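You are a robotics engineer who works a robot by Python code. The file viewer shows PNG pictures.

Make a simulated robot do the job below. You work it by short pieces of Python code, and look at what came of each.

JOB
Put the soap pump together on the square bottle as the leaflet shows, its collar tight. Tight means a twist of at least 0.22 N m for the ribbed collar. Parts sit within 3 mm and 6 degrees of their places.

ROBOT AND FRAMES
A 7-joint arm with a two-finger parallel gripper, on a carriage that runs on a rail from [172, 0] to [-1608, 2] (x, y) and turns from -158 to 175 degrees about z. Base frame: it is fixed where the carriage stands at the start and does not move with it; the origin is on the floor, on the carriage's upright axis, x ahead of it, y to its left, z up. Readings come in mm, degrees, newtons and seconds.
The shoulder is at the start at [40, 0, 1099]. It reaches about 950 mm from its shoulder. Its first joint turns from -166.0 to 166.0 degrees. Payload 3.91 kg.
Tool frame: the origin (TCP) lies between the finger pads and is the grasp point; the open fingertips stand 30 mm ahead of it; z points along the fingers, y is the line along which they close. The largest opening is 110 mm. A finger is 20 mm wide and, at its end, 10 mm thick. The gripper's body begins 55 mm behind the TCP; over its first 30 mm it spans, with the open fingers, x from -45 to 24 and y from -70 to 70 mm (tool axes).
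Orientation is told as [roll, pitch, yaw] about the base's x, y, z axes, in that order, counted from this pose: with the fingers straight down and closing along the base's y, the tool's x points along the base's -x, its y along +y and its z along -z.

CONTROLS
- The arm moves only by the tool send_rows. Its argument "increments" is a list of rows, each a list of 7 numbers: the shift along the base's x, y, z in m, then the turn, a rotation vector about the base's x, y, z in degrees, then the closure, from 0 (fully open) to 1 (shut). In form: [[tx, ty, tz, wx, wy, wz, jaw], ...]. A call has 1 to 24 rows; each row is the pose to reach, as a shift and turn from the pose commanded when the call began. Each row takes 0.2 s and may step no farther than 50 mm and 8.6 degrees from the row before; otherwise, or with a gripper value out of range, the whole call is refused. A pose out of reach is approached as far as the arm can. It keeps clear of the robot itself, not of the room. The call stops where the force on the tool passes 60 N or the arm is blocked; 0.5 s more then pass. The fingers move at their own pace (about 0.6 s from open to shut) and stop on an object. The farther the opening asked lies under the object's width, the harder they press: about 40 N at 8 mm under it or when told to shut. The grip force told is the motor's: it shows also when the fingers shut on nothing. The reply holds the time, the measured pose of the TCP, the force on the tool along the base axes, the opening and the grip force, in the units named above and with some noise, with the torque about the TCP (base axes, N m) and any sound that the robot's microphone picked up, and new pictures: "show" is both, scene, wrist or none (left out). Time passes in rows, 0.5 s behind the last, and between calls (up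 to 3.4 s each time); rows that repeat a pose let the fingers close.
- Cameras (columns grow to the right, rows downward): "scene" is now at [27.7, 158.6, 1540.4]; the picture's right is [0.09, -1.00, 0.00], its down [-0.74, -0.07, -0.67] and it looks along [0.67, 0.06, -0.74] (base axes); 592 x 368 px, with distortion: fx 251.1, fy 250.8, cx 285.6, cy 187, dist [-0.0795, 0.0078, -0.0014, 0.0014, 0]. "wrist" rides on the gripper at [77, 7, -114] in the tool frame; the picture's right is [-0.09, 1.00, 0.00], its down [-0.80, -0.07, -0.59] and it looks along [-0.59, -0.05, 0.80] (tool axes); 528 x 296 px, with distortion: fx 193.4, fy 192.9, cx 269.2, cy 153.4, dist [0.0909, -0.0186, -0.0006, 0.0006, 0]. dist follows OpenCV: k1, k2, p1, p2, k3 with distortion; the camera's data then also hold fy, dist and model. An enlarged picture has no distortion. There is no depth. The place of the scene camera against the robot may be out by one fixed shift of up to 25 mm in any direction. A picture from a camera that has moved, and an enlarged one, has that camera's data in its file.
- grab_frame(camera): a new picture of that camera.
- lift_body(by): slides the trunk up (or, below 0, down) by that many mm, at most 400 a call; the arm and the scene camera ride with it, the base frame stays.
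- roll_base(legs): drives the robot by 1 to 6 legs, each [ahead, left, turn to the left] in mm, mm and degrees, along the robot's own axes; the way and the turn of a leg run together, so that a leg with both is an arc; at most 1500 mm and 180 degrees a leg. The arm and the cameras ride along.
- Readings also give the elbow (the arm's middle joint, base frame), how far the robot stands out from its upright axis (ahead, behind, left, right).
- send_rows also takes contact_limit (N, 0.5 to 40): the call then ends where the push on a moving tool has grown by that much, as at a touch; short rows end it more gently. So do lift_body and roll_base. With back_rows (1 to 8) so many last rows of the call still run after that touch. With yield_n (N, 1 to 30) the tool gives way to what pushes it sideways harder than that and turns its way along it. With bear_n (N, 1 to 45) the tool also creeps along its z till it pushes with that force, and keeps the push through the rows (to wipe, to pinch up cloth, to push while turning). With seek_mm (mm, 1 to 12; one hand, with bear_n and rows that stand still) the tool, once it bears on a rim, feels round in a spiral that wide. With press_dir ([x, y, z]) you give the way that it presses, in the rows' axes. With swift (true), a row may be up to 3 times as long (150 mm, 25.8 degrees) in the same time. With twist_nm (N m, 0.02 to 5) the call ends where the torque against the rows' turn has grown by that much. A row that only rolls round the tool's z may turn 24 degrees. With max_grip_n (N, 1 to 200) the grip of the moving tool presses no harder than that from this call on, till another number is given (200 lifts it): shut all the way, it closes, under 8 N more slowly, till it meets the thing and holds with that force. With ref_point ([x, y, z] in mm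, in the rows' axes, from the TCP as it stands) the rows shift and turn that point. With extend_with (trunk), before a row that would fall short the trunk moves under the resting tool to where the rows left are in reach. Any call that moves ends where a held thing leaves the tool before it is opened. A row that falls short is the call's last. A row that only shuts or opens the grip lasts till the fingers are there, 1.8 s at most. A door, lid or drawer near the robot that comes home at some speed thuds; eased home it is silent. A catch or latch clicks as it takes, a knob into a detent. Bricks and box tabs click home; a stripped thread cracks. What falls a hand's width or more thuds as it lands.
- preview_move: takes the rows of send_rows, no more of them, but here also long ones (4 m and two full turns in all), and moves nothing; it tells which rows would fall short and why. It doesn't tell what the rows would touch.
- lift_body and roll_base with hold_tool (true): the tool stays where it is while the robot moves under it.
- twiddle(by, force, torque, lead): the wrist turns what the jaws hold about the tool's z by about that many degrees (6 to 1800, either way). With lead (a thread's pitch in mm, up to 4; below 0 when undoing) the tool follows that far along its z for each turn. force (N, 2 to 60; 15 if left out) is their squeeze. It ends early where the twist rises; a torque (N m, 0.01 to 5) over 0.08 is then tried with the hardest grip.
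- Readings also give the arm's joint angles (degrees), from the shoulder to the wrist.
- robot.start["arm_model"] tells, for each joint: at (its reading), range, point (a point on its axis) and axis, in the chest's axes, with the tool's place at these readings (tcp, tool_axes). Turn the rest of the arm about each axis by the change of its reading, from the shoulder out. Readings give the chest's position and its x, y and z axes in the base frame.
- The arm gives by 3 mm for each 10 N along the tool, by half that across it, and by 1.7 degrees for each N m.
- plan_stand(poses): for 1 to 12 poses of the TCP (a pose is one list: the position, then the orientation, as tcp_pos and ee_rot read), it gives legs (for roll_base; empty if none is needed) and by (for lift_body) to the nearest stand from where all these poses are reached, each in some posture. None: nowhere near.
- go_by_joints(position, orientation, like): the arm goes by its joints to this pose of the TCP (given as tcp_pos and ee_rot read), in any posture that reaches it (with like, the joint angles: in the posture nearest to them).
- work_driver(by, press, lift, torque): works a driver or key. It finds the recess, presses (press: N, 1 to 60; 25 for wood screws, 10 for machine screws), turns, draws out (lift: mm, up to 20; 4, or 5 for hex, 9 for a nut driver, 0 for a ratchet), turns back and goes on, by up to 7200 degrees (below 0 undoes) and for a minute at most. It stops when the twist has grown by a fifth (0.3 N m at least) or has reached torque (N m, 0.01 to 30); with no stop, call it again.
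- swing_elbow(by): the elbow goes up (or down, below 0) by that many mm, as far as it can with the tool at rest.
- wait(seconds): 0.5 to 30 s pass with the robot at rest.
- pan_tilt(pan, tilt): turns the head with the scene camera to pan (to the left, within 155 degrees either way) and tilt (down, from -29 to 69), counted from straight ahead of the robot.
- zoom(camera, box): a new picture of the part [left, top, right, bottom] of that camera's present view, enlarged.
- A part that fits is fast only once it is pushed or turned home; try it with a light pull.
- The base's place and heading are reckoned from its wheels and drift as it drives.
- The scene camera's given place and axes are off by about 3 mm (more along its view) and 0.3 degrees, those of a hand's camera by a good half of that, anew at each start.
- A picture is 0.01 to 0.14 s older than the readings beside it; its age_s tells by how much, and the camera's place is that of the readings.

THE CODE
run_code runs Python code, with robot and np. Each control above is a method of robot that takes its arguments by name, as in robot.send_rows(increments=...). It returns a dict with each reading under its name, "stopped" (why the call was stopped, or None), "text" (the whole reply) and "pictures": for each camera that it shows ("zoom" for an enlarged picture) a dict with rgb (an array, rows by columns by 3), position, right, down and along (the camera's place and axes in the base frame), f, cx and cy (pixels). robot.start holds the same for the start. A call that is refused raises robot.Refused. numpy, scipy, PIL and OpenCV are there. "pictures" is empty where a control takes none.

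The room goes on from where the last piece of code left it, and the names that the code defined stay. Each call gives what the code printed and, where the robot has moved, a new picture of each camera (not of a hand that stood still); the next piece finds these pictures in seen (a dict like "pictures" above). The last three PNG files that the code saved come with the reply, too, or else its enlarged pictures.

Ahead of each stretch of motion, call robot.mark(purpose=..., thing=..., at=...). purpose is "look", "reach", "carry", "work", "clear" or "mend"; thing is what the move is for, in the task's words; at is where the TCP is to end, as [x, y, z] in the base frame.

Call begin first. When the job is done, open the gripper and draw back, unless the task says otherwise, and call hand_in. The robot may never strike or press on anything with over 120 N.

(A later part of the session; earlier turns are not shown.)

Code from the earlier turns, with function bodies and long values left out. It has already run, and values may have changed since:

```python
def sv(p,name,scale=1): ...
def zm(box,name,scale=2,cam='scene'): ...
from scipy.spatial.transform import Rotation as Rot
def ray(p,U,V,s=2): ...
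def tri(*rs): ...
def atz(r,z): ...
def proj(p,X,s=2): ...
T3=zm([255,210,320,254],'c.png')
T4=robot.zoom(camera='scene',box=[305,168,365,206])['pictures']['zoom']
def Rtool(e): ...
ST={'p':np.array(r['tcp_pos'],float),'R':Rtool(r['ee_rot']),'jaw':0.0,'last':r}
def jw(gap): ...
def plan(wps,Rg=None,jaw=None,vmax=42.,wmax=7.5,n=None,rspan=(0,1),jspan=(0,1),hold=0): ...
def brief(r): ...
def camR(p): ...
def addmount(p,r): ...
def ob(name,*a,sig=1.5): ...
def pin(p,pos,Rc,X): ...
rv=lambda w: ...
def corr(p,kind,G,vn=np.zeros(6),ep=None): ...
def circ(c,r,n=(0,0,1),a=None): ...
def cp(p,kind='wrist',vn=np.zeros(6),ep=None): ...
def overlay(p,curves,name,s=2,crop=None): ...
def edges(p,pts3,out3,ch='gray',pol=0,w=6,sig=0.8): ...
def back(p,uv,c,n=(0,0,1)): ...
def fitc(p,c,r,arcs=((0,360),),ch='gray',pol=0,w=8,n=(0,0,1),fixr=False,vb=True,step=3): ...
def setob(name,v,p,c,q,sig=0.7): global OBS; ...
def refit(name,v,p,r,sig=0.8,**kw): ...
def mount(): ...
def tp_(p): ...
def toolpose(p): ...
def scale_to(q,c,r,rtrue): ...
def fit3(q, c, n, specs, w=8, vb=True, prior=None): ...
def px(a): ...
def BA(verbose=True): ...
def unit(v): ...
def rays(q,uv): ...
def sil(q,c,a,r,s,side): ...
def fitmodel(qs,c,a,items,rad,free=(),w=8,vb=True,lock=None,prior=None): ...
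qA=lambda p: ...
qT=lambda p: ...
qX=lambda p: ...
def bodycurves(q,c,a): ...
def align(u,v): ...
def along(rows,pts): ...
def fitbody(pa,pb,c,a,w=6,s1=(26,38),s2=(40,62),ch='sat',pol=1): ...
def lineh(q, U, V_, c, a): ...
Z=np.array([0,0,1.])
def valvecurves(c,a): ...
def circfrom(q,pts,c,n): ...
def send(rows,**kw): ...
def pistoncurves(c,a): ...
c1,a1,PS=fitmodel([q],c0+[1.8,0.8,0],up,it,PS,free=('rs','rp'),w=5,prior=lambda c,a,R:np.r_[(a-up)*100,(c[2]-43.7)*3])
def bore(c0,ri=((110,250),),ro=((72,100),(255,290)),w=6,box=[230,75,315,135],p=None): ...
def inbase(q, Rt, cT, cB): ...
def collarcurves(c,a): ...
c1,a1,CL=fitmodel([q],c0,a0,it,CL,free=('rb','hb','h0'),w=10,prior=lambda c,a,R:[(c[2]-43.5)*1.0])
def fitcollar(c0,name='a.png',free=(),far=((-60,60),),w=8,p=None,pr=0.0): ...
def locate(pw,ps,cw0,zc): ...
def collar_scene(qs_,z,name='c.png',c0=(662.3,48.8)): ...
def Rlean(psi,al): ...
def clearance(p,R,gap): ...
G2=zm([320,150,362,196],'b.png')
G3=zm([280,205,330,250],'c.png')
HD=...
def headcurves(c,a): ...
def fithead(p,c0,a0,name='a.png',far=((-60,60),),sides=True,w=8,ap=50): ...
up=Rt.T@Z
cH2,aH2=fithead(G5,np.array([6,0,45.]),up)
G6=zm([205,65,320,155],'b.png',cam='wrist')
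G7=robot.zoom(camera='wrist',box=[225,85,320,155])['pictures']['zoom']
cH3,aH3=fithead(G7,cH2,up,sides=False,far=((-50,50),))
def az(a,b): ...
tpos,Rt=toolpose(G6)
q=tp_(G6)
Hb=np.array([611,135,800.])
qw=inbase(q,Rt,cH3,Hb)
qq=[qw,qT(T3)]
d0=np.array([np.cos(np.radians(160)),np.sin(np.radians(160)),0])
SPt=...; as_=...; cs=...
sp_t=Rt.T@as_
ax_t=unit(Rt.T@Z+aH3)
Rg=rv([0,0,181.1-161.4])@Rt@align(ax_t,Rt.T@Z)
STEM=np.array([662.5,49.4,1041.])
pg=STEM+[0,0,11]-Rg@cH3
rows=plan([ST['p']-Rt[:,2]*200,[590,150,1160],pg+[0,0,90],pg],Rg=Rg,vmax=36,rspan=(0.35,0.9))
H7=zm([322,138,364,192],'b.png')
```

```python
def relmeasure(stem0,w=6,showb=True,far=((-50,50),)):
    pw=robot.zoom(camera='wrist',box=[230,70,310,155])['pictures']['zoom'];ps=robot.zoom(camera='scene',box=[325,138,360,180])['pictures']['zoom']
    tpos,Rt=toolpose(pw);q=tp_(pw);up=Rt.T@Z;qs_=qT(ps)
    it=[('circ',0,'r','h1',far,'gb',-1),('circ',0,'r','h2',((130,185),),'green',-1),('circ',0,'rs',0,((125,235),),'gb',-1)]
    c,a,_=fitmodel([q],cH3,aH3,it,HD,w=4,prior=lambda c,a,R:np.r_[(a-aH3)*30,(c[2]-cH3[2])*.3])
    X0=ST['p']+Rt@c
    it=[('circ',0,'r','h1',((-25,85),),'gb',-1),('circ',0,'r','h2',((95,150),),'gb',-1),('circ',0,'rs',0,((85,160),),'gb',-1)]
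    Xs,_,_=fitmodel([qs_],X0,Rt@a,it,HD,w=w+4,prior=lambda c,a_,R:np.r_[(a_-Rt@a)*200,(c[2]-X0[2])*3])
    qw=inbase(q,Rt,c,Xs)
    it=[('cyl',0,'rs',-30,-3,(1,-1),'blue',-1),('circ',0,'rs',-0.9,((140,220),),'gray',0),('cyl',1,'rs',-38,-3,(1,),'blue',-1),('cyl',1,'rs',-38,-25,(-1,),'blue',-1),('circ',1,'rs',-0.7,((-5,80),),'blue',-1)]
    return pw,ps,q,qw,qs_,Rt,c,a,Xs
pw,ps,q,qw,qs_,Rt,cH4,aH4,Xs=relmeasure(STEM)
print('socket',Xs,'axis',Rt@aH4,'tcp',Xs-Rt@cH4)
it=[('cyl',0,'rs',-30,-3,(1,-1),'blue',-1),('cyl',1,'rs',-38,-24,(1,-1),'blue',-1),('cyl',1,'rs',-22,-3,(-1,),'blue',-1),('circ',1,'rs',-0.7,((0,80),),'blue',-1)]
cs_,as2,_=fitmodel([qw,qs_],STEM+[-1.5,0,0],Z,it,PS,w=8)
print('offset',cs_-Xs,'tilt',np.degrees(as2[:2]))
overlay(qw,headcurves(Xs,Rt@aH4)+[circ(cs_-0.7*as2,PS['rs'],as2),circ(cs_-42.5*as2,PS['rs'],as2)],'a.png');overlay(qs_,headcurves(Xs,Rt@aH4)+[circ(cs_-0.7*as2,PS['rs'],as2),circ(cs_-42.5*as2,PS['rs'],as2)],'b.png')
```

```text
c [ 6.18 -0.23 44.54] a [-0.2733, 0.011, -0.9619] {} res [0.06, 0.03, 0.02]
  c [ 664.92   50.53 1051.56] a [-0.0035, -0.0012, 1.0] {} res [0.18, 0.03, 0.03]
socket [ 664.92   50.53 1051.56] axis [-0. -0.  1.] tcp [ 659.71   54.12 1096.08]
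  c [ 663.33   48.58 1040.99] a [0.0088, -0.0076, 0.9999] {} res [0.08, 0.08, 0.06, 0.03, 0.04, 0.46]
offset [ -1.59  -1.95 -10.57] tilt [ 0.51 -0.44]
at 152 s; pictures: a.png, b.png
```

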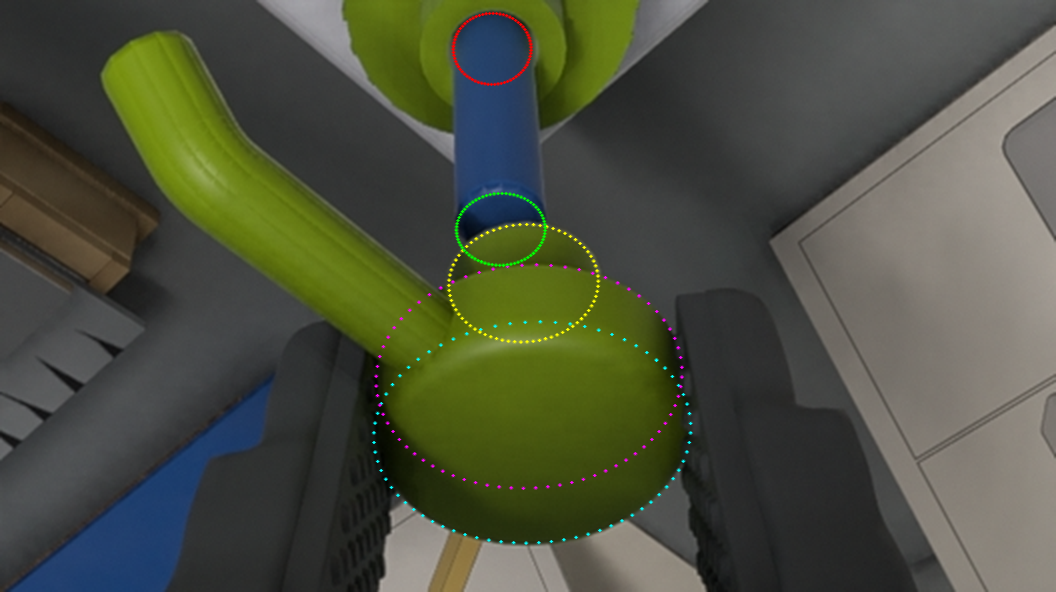

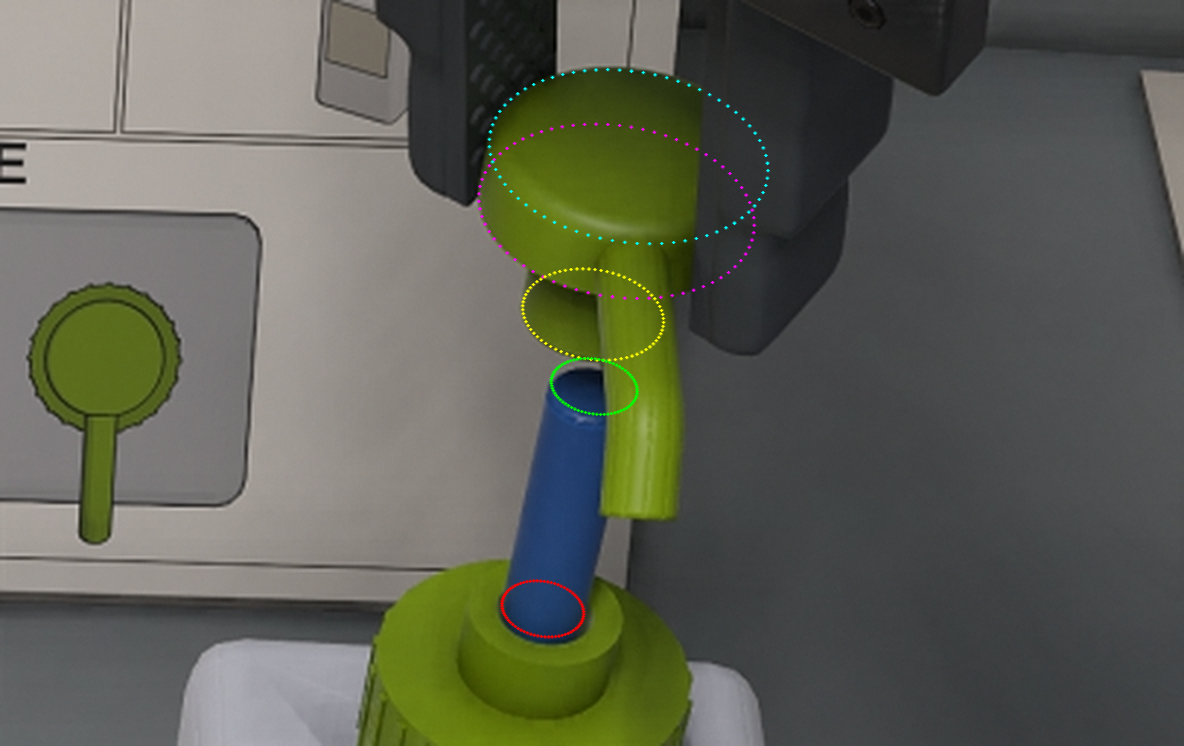

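```python
print(*tri(ray(qs_,591,396),ray(qw,500,223)))
X0=tri(ray(qs_,591,396),ray(qw,500,223))[0]+[0,0,.7]
it=[('cyl',0,'rs',-30,-3,(1,-1),'blue',-1),('cyl',1,'rs',-38,-24,(1,-1),'blue',-1),('cyl',1,'rs',-22,-3,(-1,),'blue',-1),('circ',1,'rs',-0.7,((0,80),),'blue',-1)]
cs_,as2,_=fitmodel([qw,qs_],X0,Z,it,PS,w=3)
print('offset',cs_-Xs,'tilt',np.degrees(as2[:2]),'at collar',cs_+as2*(998.5-cs_[2]))
pw2=robot.zoom(camera='wrist',box=[235,35,300,100])['pictures']['zoom'];qw2=inbase(tp_(pw2),Rt,cH4,Xs)
it=[('circ',0,'rb','h0',((75,205),),'gb',-1),('circ',0,'rb','hb',((250,300),(-15,35)),'gb',-1),('circ',0,'rh',0,((110,170),),'gb',1),('circ',1,'rb','h0',((115,245),),'gb',-1),('circ',1,'rb','hb',((-85,-30),(25,85)),'gb',-1),('circ',1,'rh',0,((130,230),),'gb',1)]
cK,aK,_=fitmodel([qw2,qT(H7)],[662.4,48.8,998.4],Z,it,CL,w=8,prior=lambda c,a,R:(a-Z)*100)
overlay(qw2,collarcurves(cK,aK)+[circ(cs_-0.7*as2,PS['rs'],as2)],'c.png')
overlay(qw,headcurves(Xs,Rt@aH4)+[circ(cs_-0.7*as2,PS['rs'],as2),circ(cs_-42.5*as2,PS['rs'],as2)],'a.png');overlay(qs_,headcurves(Xs,Rt@aH4)+[circ(cs_-0.7*as2,PS['rs'],as2)]+collarcurves(cK,aK),'b.png')
```

```text
[ 663.48   48.51 1038.43] [0.16 0.16]
  c [ 663.19   48.69 1039.16] a [0.0037, -0.0037, 1.0] {} res [0.08, 0.11, 0.08, 0.03, 0.02, 0.05]
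offset [ -1.73  -1.84 -12.39] tilt [ 0.21 -0.21] at collar [663.04  48.84 998.5 ]
  c [664.05  48.2  996.7 ] a [0.0126, -0.003, 0.9999] {} res [0.05, 0.2, 0.28, 0.18, 0.53, 0.08, 0.19, 0.03]
at 152 s; pictures: c.png, a.png, b.png
```

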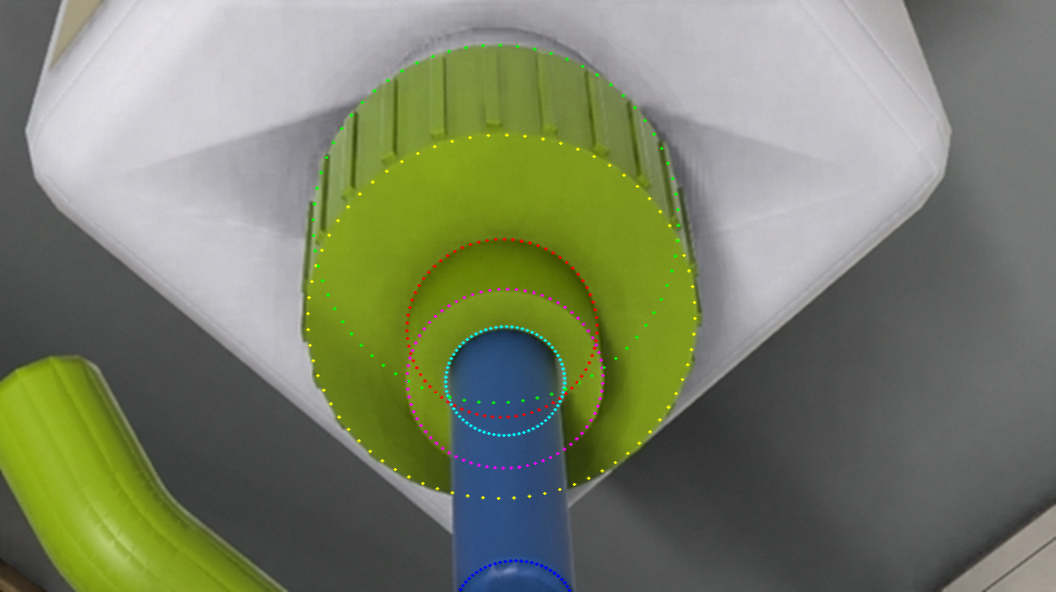

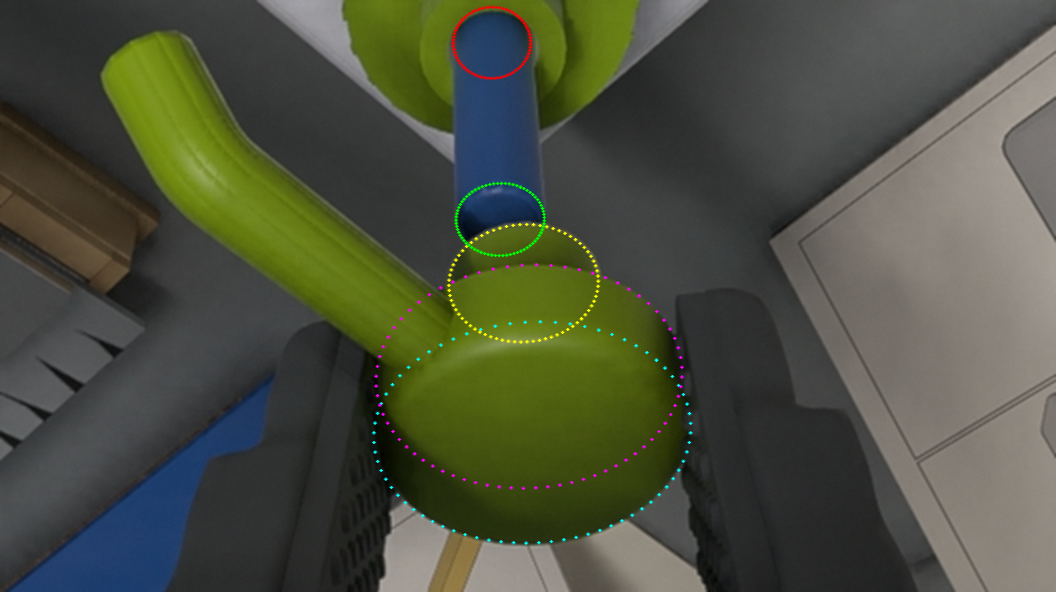

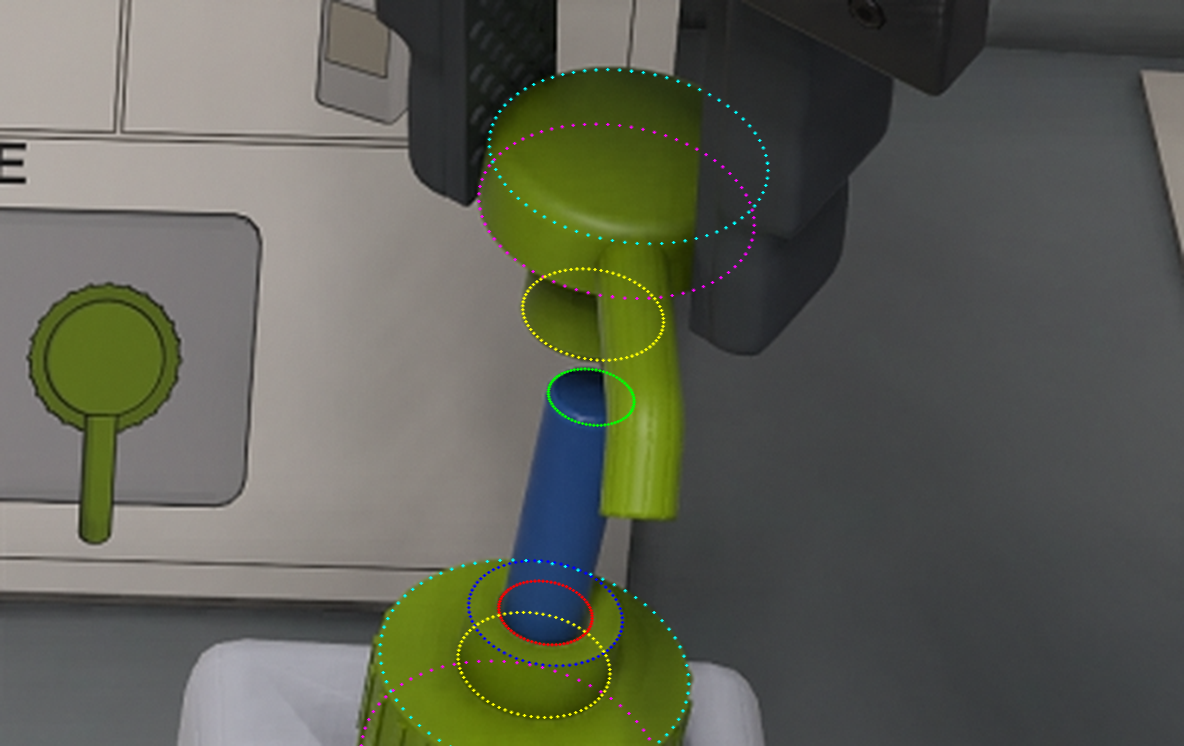

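```python
j=ST['jaw']
r=send([[-0.0016*k,-0.0013*k,-z/1000,0,0,0,j] for k,z in ((.6,2),(1,5),(1,7.5),(1,8.8))],contact_limit=3)
def headstem(guess):
    pw,ps,q,qw,qs_,Rt,cH4,aH4,Xs=relmeasure(STEM)
    it=[('cyl',0,'rs',-32,-12,(1,-1),'blue',-1),('cyl',1,'rs',-38,-28,(1,-1),'blue',-1),('cyl',1,'rs',-26,-8,(-1,),'blue',-1)]
    cs_,as2,_=fitmodel([qw,qs_],Xs+guess,Z,it,PS,w=8,prior=lambda c,a,R:(c[2]-Xs[2]-guess[2]))
    print('socket',Xs,'offset',cs_-Xs,'stem tilt',np.degrees(as2[:2]),'head tilt',np.degrees((Rt@aH4)[:2]))
    cv=[circ(cs_-0.7*as2,PS['rs'],as2),circ(cs_-42.5*as2,PS['rs'],as2)]
    overlay(qw,headcurves(Xs,Rt@aH4)+cv,'a.png');overlay(qs_,headcurves(Xs,Rt@aH4)+cv,'b.png');return cs_-Xs
off=headstem(np.array([0,0,-4.]))
```

```text
{'stopped': None, 'time_s': 152.8, 'tcp_pos': [656.5, 52.3, 1089.1], 'ee_rot': [1.1, -16.0, -38.3], 'force': [0.4, -0.1, -0.3], 'ft_torque': [0.04, 0.01, 0.01], 'finger_gap': 33.5, 'grip_force': 39.7, 'joint angles': [-7.2, 3.7, 4.6, 106.7, -13.8, 59.3, 56.1], 'elbow': [266.4, 12.7, 1378.4]}
["joints allow a turn about the tool's z of: [110.0, -230.0]"]
cmd [ 656.21   51.37 1087.27]
  c [ 6.27 -0.17 44.4 ] a [-0.2745, 0.0105, -0.9615] {} res [0.09, 0.02, 0.03]
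  c [ 664.98   48.18 1042.87] a [-0.005, -0.0036, 1.0] {} res [0.21, 0.02, 0.05]
  c [ 664.7    48.45 1038.87] a [0.0011, -0.0018, 1.0] {} res [0.09, 0.11, 0.05, 0.05, 0.03]
socket [ 664.98   48.18 1042.87] offset [-0.27  0.27 -4.  ] stem tilt [ 0.07 -0.1 ] head tilt [-0.27 -0.19]
at 153 s; pictures: scene, wrist, a.png, b.png
```

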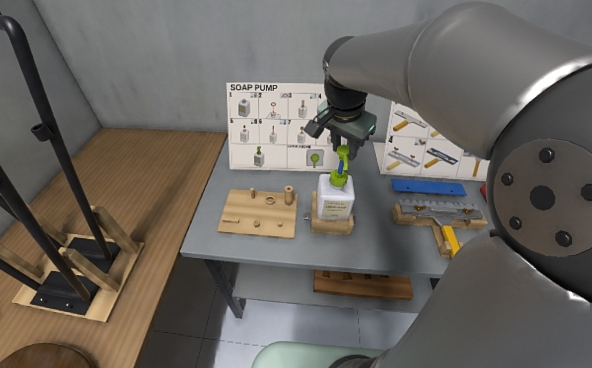

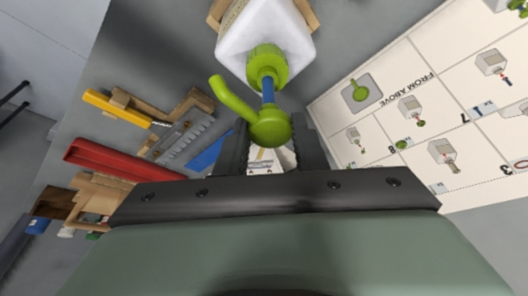

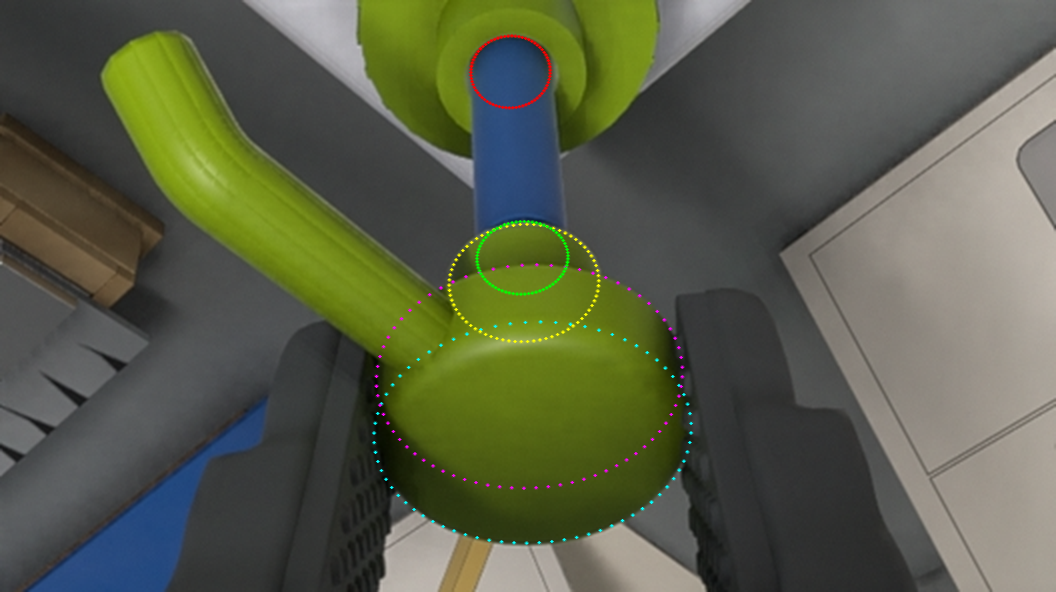

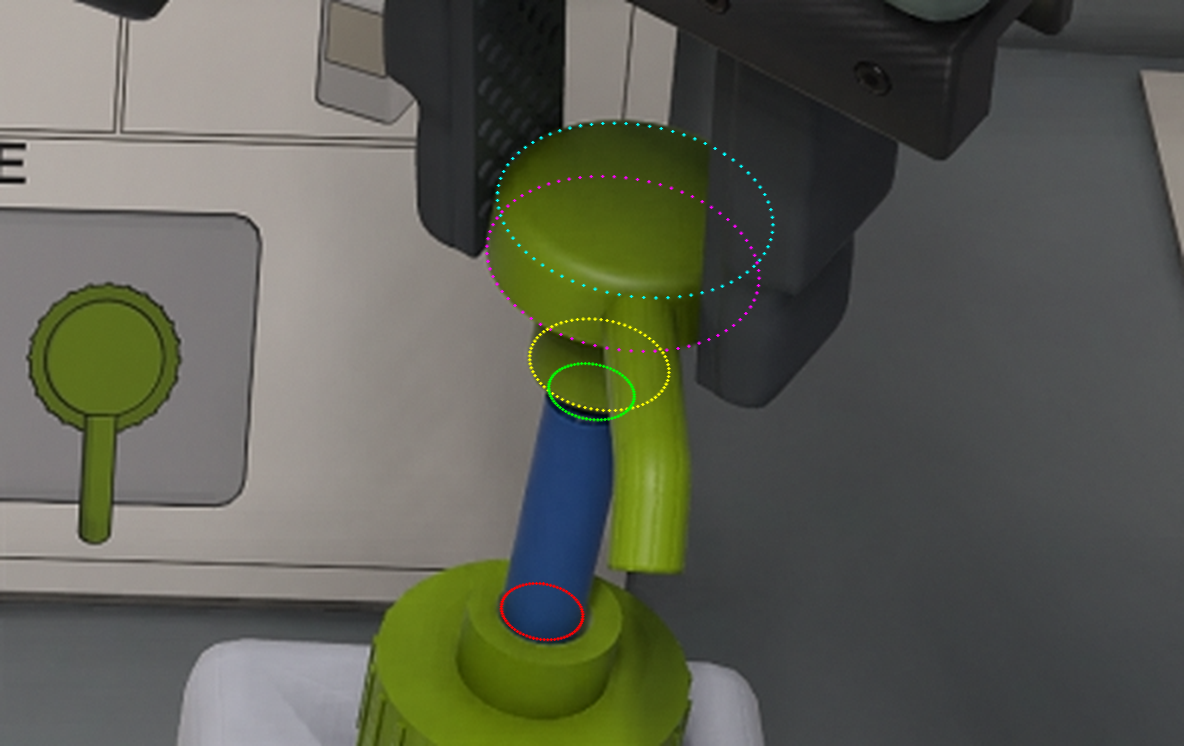

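```python
z_before=ST['p'][2]
r=send([[-0.0002,0.0002,-z/1000,0,0,0,j] for z in (1.5,3,4.5,6,7.5,9,11,13,15,17,19,21,23)],contact_limit=4)
H8=zm([230,70,310,155],'a.png',cam='wrist');H9=zm([325,138,360,180],'b.png')
```

```text
{'stopped': "stopped in row 9: the force on the tool changed by as much as was asked; the commanded pose now lies on the row's line, as far along as the tool got", 'time_s': 155.0, 'tcp_pos': [655.3, 52.8, 1079.6], 'ee_rot': [1.1, -16.0, -38.3], 'force': [0.2, 0.0, -0.3], 'ft_torque': [-0.02, -0.01, -0.01], 'finger_gap': 33.5, 'grip_force': 40.1, 'joint angles': [-7.3, 3.8, 4.6, 108.1, -14.0, 57.7, 56.6], 'elbow': [268.4, 10.4, 1373.0]}
["joints allow a turn about the tool's z of: [110.0, -230.0]", "stopped in row 9: the force on the tool changed by as much as was asked; the commanded pose now lies on the row's line, as far along as the tool got"]
cmd [ 656.01   51.57 1079.61]
at 155 s; pictures: scene, wrist, a.png, b.png
```

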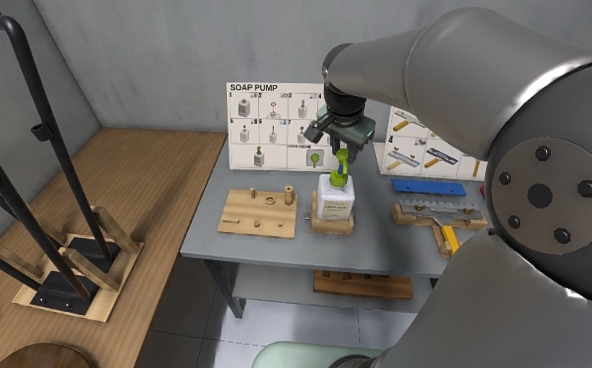

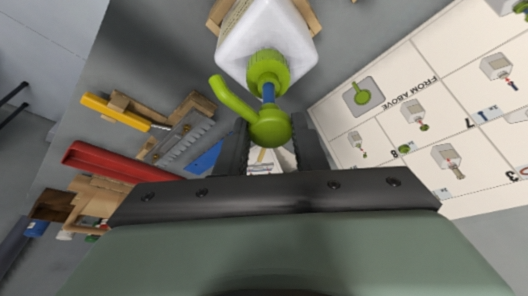

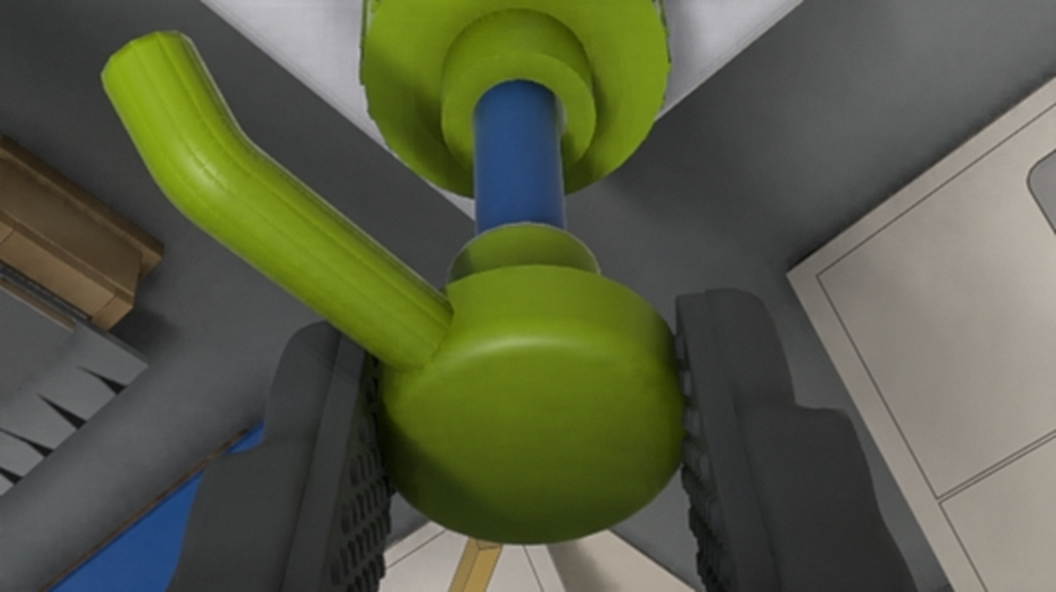

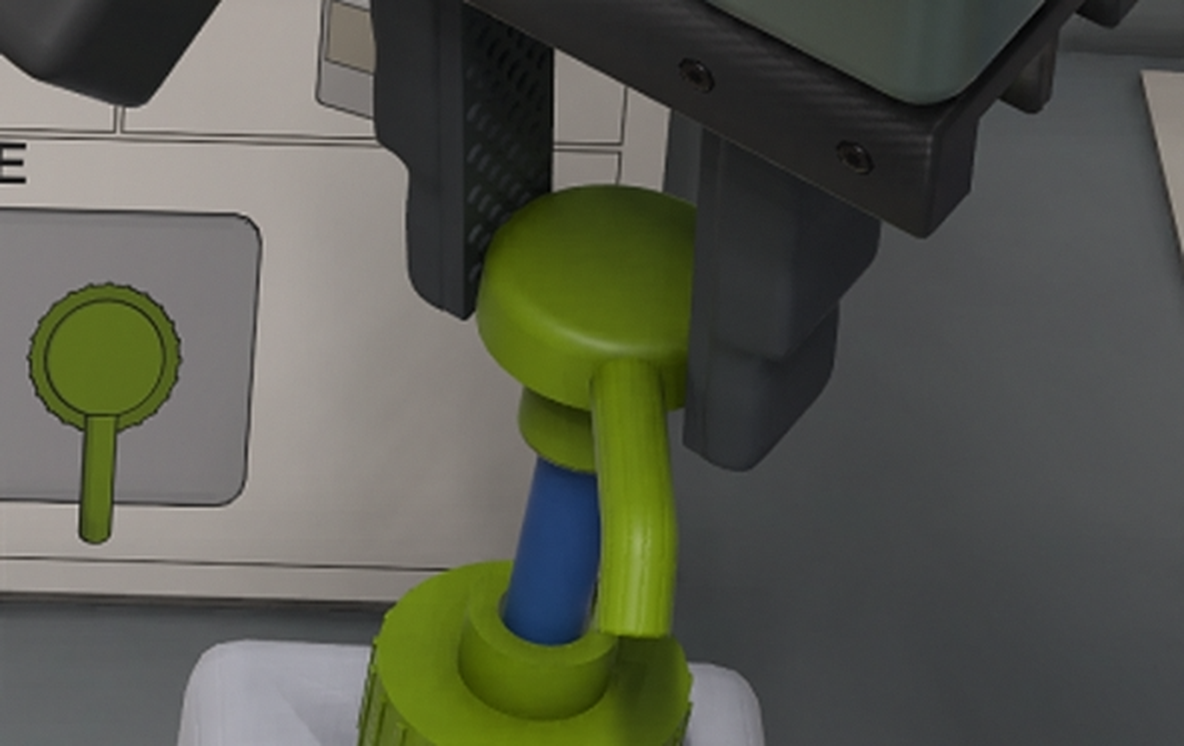

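```python
robot.mark(purpose='work',thing='pump head pressed home on the stem',at=[656,51.6,1068])
r=send([[0,0,-z/1000,0,0,0,j] for z in (1.5,3,4.5,6,7.2,8,8)])
H8=zm([230,70,310,155],'a.png',cam='wrist');H9=zm([325,142,360,184],'b.png')
```

```text
{'stopped': None, 'time_s': 156.7, 'tcp_pos': [654.9, 52.3, 1076.0], 'ee_rot': [1.2, -16.2, -38.3], 'force': [0.1, 0.1, 9.6], 'ft_torque': [-0.04, -0.05, -0.01], 'finger_gap': 33.5, 'grip_force': 40.5, 'joint angles': [-7.3, 3.9, 4.6, 108.9, -14.4, 56.6, 57.0], 'elbow': [268.9, 11.8, 1374.5]}
["joints allow a turn about the tool's z of: [110.0, -230.0]"]
cmd [ 656.01   51.57 1071.61]
at 157 s; pictures: scene, wrist, a.png, b.png
```

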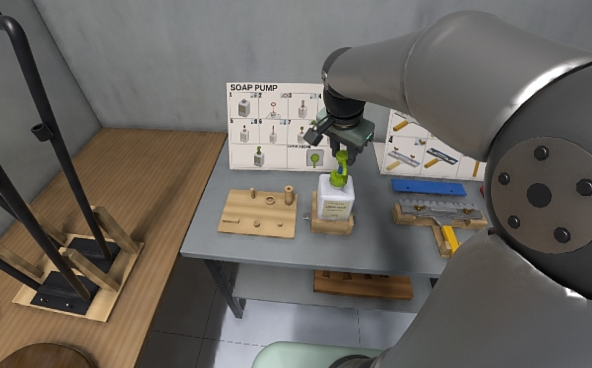

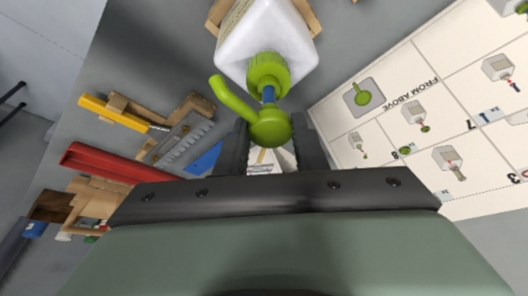

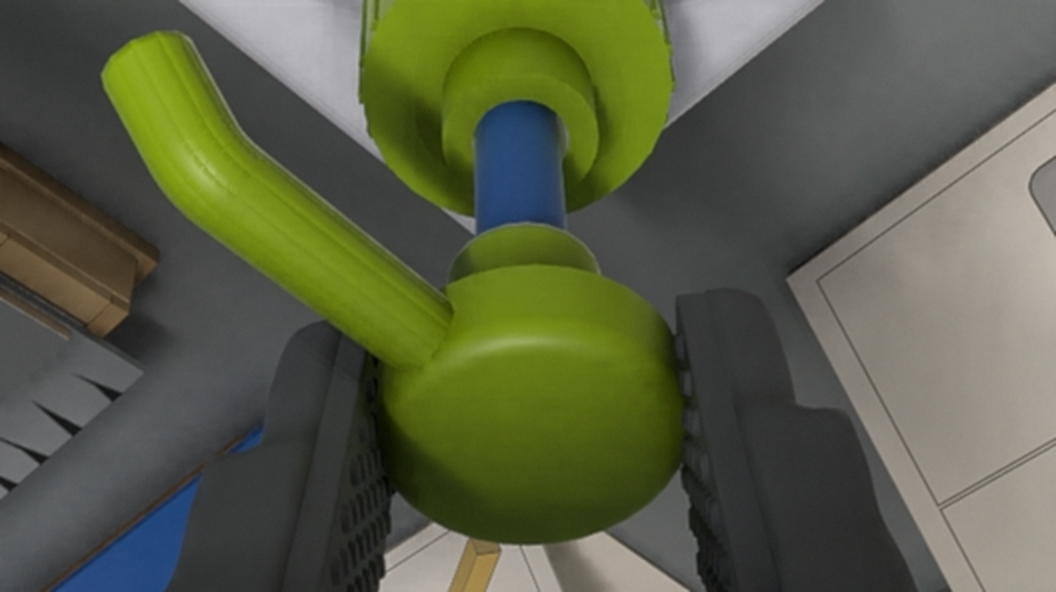

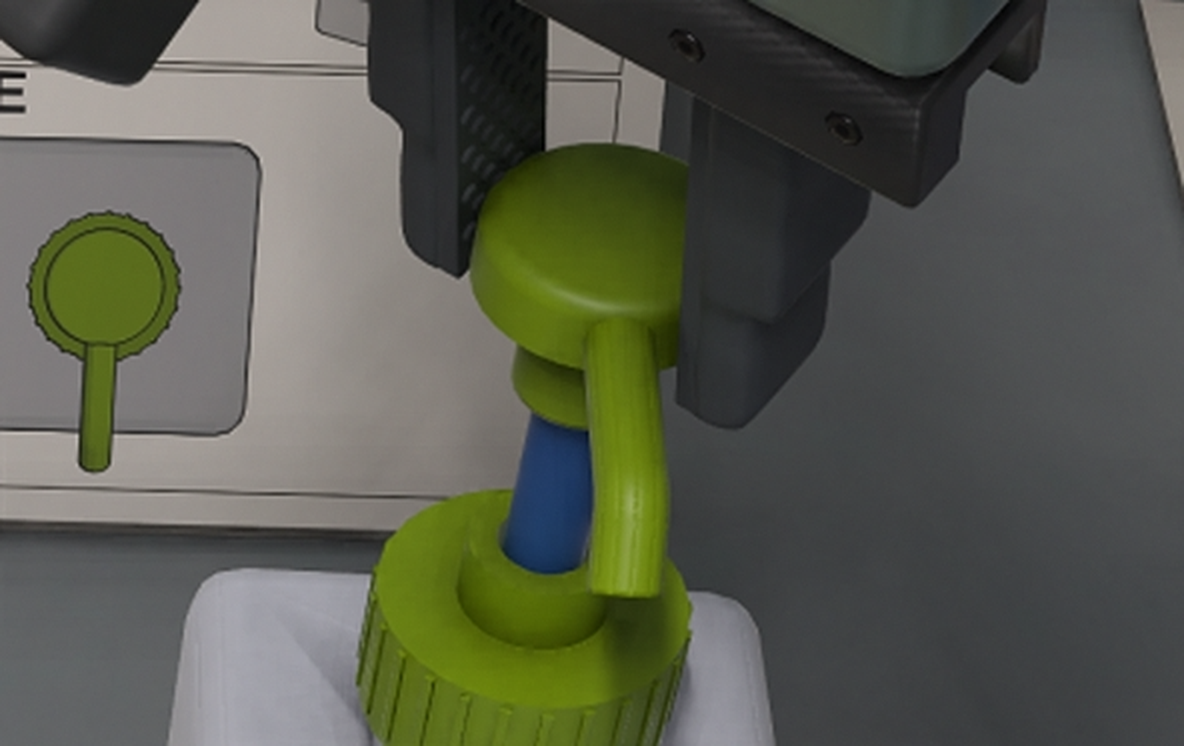

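```python
def head_z(zg,name='b.png',box=[325,142,360,184]):
    ps=robot.zoom(camera='scene',box=box)['pictures']['zoom'];qs_=qT(ps)
    it=[('circ',0,'r','h1',((-20,85),),'gb',-1),('circ',0,'r','h2',((95,140),),'gb',-1),('circ',0,'rs',0,((85,160),),'gb',-1)]
    c,_,_=fitmodel([qs_],[661.5,49.2,zg],Z,it,HD,w=12,prior=lambda c,a_,R:np.r_[(a_-Z)*200,(c[0]-661.5)*3]);overlay(qs_,headcurves(c,Z),name);return c
head_z(1031)
r=send([[0,0,-z/1000,0,0,0,j] for z in (1.5,3,4.5,5.5,6,6)])
head_z(r['tcp_pos'][2]-44.7)
H8=zm([230,70,310,155],'a.png',cam='wrist')
```

```text
c [ 661.49   48.38 1029.41] a [-0.0006, -0.0001, 1.0] {} res [0.21, 0.05, 0.06]
{'stopped': None, 'time_s': 157.9, 'tcp_pos': [655.1, 54.1, 1070.9], 'ee_rot': [1.2, -16.2, -38.3], 'force': [0.6, -1.3, 11.0], 'ft_torque': [-0.07, -0.09, 0.01], 'finger_gap': 33.5, 'grip_force': 40.5, 'joint angles': [-7.5, 4.1, 4.6, 109.4, -14.7, 56.0, 57.5], 'elbow': [268.7, 11.0, 1375.3]}
["joints allow a turn about the tool's z of: [110.0, -230.0]", 'heard: snap']
cmd [ 656.01   51.57 1065.61]
  c [ 661.5    49.33 1025.33] a [-0.0007, 0.0, 1.0] {} res [0.21, 0.08, 0.03]
at 158 s; pictures: scene, wrist, b.png, a.png
```

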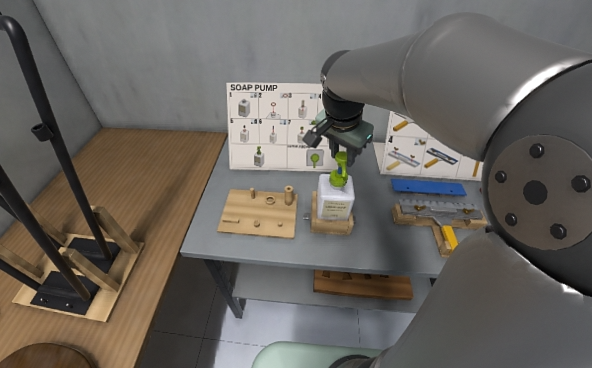

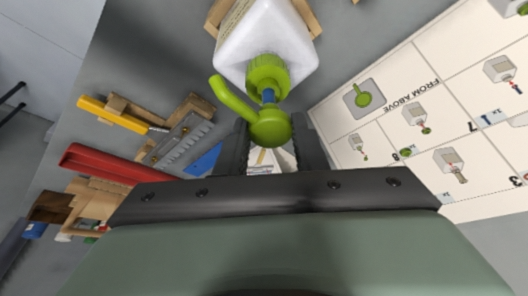

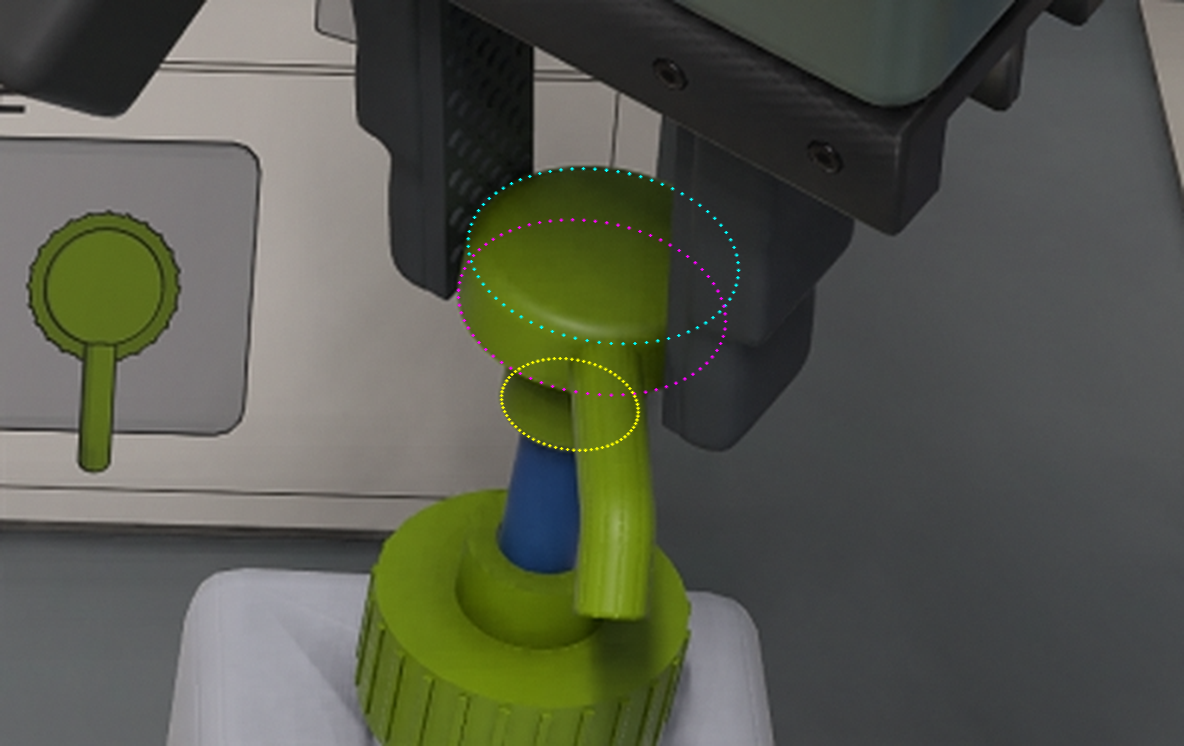

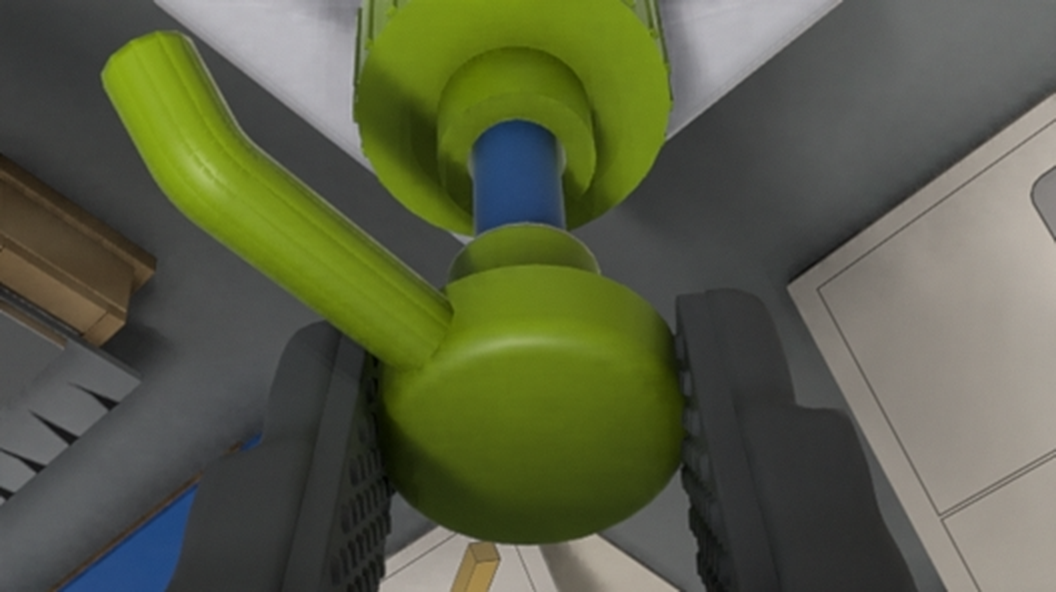

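```python
r=send([[0,0,z/1000,0,0,0,j] for z in (1.5,3,4.3,5,5)])
c=head_z(r['tcp_pos'][2]-44.7)
pw=robot.zoom(camera='wrist',box=[200,15,335,150])['pictures']['zoom'];tpos,Rt=toolpose(pw);qw=inbase(tp_(pw),Rt,cH4,c)
qs_=qT(robot.zoom(camera='scene',box=[325,142,360,184])['pictures']['zoom'])
cs,as_,_=fitmodel([qw,qs_],c+[0,0,23],[-1,-0.02,-0.03],[('cyl',0,'r',24,42,(1,-1),'gb',-1),('cyl',1,'r',24,40,(1,-1),'gb',0)],SPt,w=5,prior=lambda c_,a,R:np.r_[(c_-c)[:2]*2,(a[2]+0.0275)*100])
print('spout az',az([0,0,0],as_)%360)
overlay(qw,[sil(qw,cs,as_,SPt['r'],np.arange(18,46,1),s)[0] for s in (1,-1)],'a.png')
Gb=zm([312,180,362,225],'c.png')
```

```text
{'stopped': None, 'time_s': 159.0, 'tcp_pos': [655.3, 53.7, 1071.3], 'ee_rot': [0.8, -15.8, -38.2], 'force': [-0.3, 0.3, -0.2], 'ft_torque': [-0.02, 0.02, -0.02], 'finger_gap': 33.5, 'grip_force': 40.1, 'joint angles': [-7.4, 4.4, 4.6, 108.9, -14.3, 56.6, 57.1], 'elbow': [272.8, 13.9, 1376.0]}
["joints allow a turn about the tool's z of: [110.0, -230.0]"]
cmd [ 656.01   51.57 1070.61]
  c [ 661.5    49.46 1026.43] a [-0.0004, -0.0001, 1.0] {} res [0.18, 0.05, 0.05]
  c [ 661.5    49.43 1049.69] a [-0.9996, 0.0001, -0.0276] {} res [0.03, 0.03, 0.38, 0.12]
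spout az 179.99
at 159 s; pictures: scene, wrist, b.png, a.png, c.png
```

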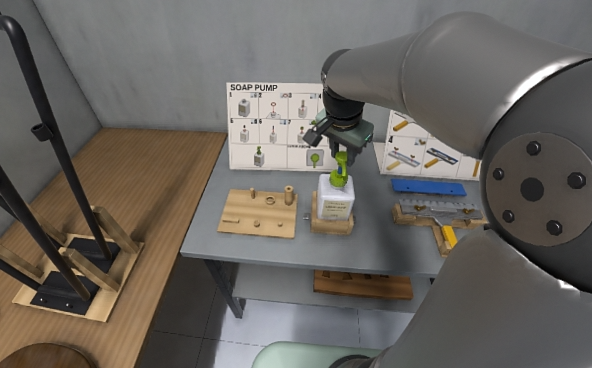

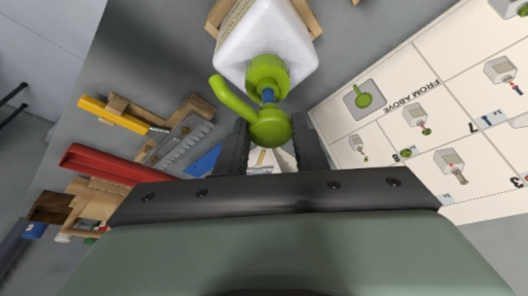

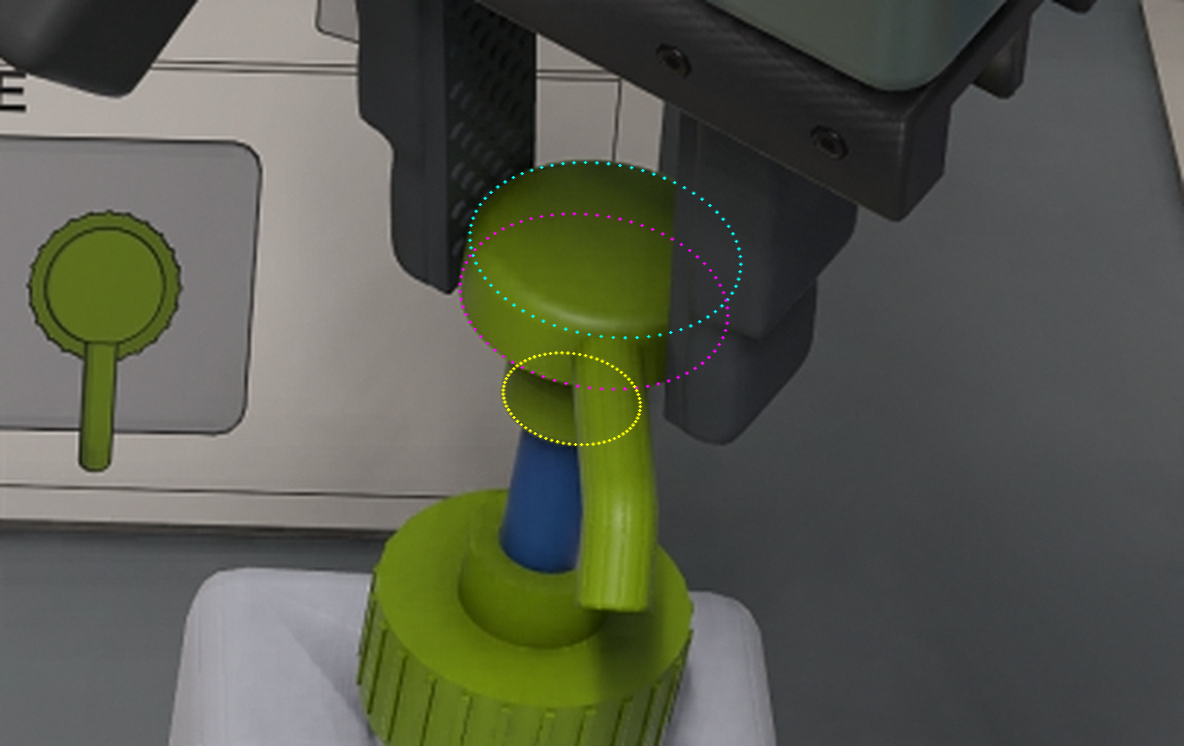

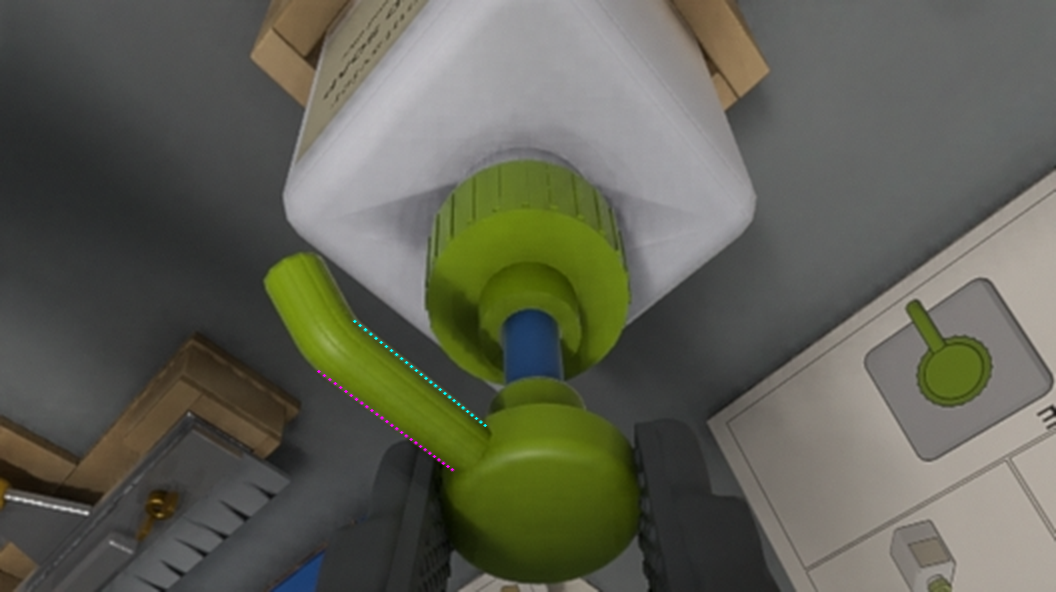

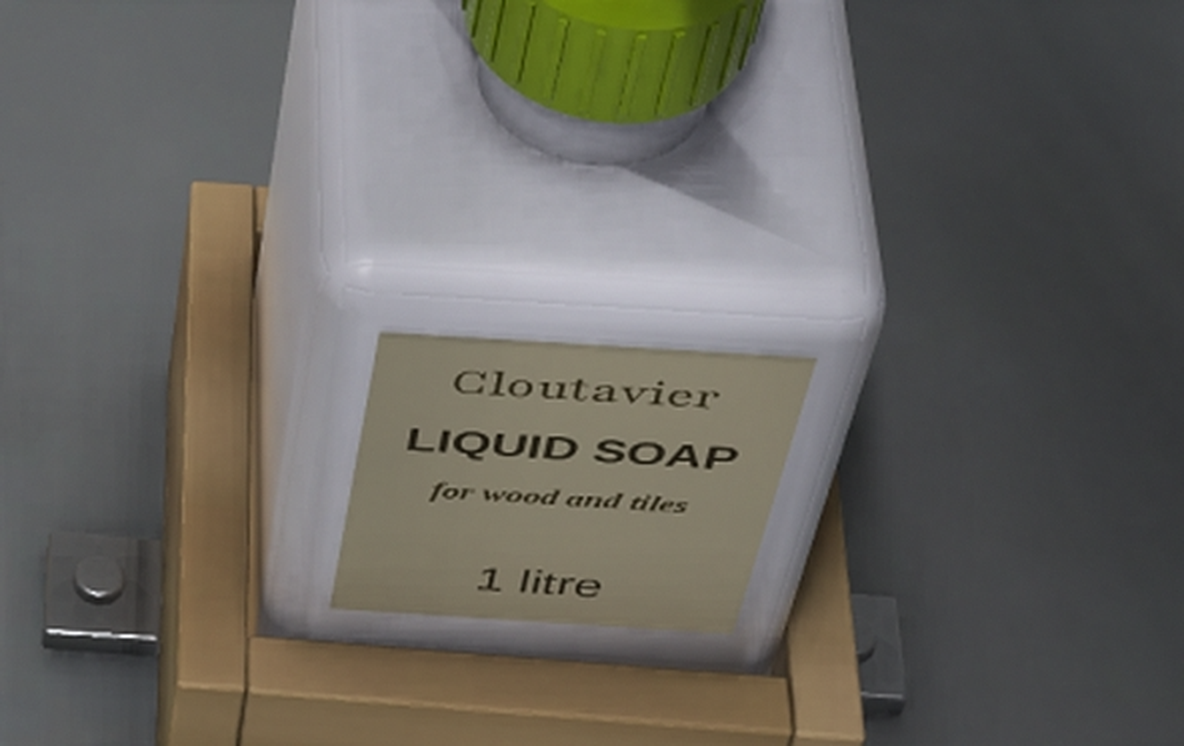

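```python
pg=ST['p']-Rt[:,2]*110
robot.mark(purpose='clear',thing='pump head',at=pg.tolist())
j0=ST['jaw'];ST['jaw']=jw(60)
rows=[[0,0,0,0,0,0,jw(60)]]+plan([pg],jaw=0.0,vmax=25)
print(robot.preview_move(increments=rows)['text'])
r=send(rows,max_grip_n=200)
Fz=zm([305,135,375,240],'a.png');Fy=zm([322,142,362,196],'c.png')
c=head_z(1026)
qs_=qT(Fy)
it=[('circ',0,'rb','h0',((115,160),(215,245)),'gb',-1),('circ',0,'rb','hb',((-85,-40),(35,85)),'gb',-1)]
cK,aK,_=fitmodel([qs_],[662,49,998.5],Z,it,CL,w=5,prior=lambda c,a,R:np.r_[(c[0]-662.2)*10,(a-Z)*50])
print('bottle yaw',az(atz(ray(qT(Gb),817,358),935),atz(ray(qT(Gb),380,332),935))-90)
```

```text
every row is in reach
{'stopped': None, 'time_s': 161.0, 'tcp_pos': [629.8, 68.9, 1177.9], 'ee_rot': [1.0, -15.8, -37.8], 'force': [0.1, 0.1, -0.7], 'ft_torque': [0.0, -0.03, 0.01], 'finger_gap': 109.7, 'grip_force': 0.1, 'joint angles': [-8.7, -1.3, 6.0, 98.2, -12.3, 73.0, 55.1], 'elbow': [234.4, 9.7, 1381.8]}
["joints allow a turn about the tool's z of: [110.0, -220.0]"]
cmd [ 631.3    69.25 1176.33]
  c [ 661.49   48.05 1025.34] a [-0.0003, -0.002, 1.0] {} res [0.32, 0.03, 0.09]
  c [662.2   49.06 997.53] a [-0.0004, 0.0252, 0.9997] {} res [0.08, 0.24, 0.44, 0.15]
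bottle yaw 0.9300000000000068
at 161 s; pictures: scene, wrist, a.png, c.png, b.png
```

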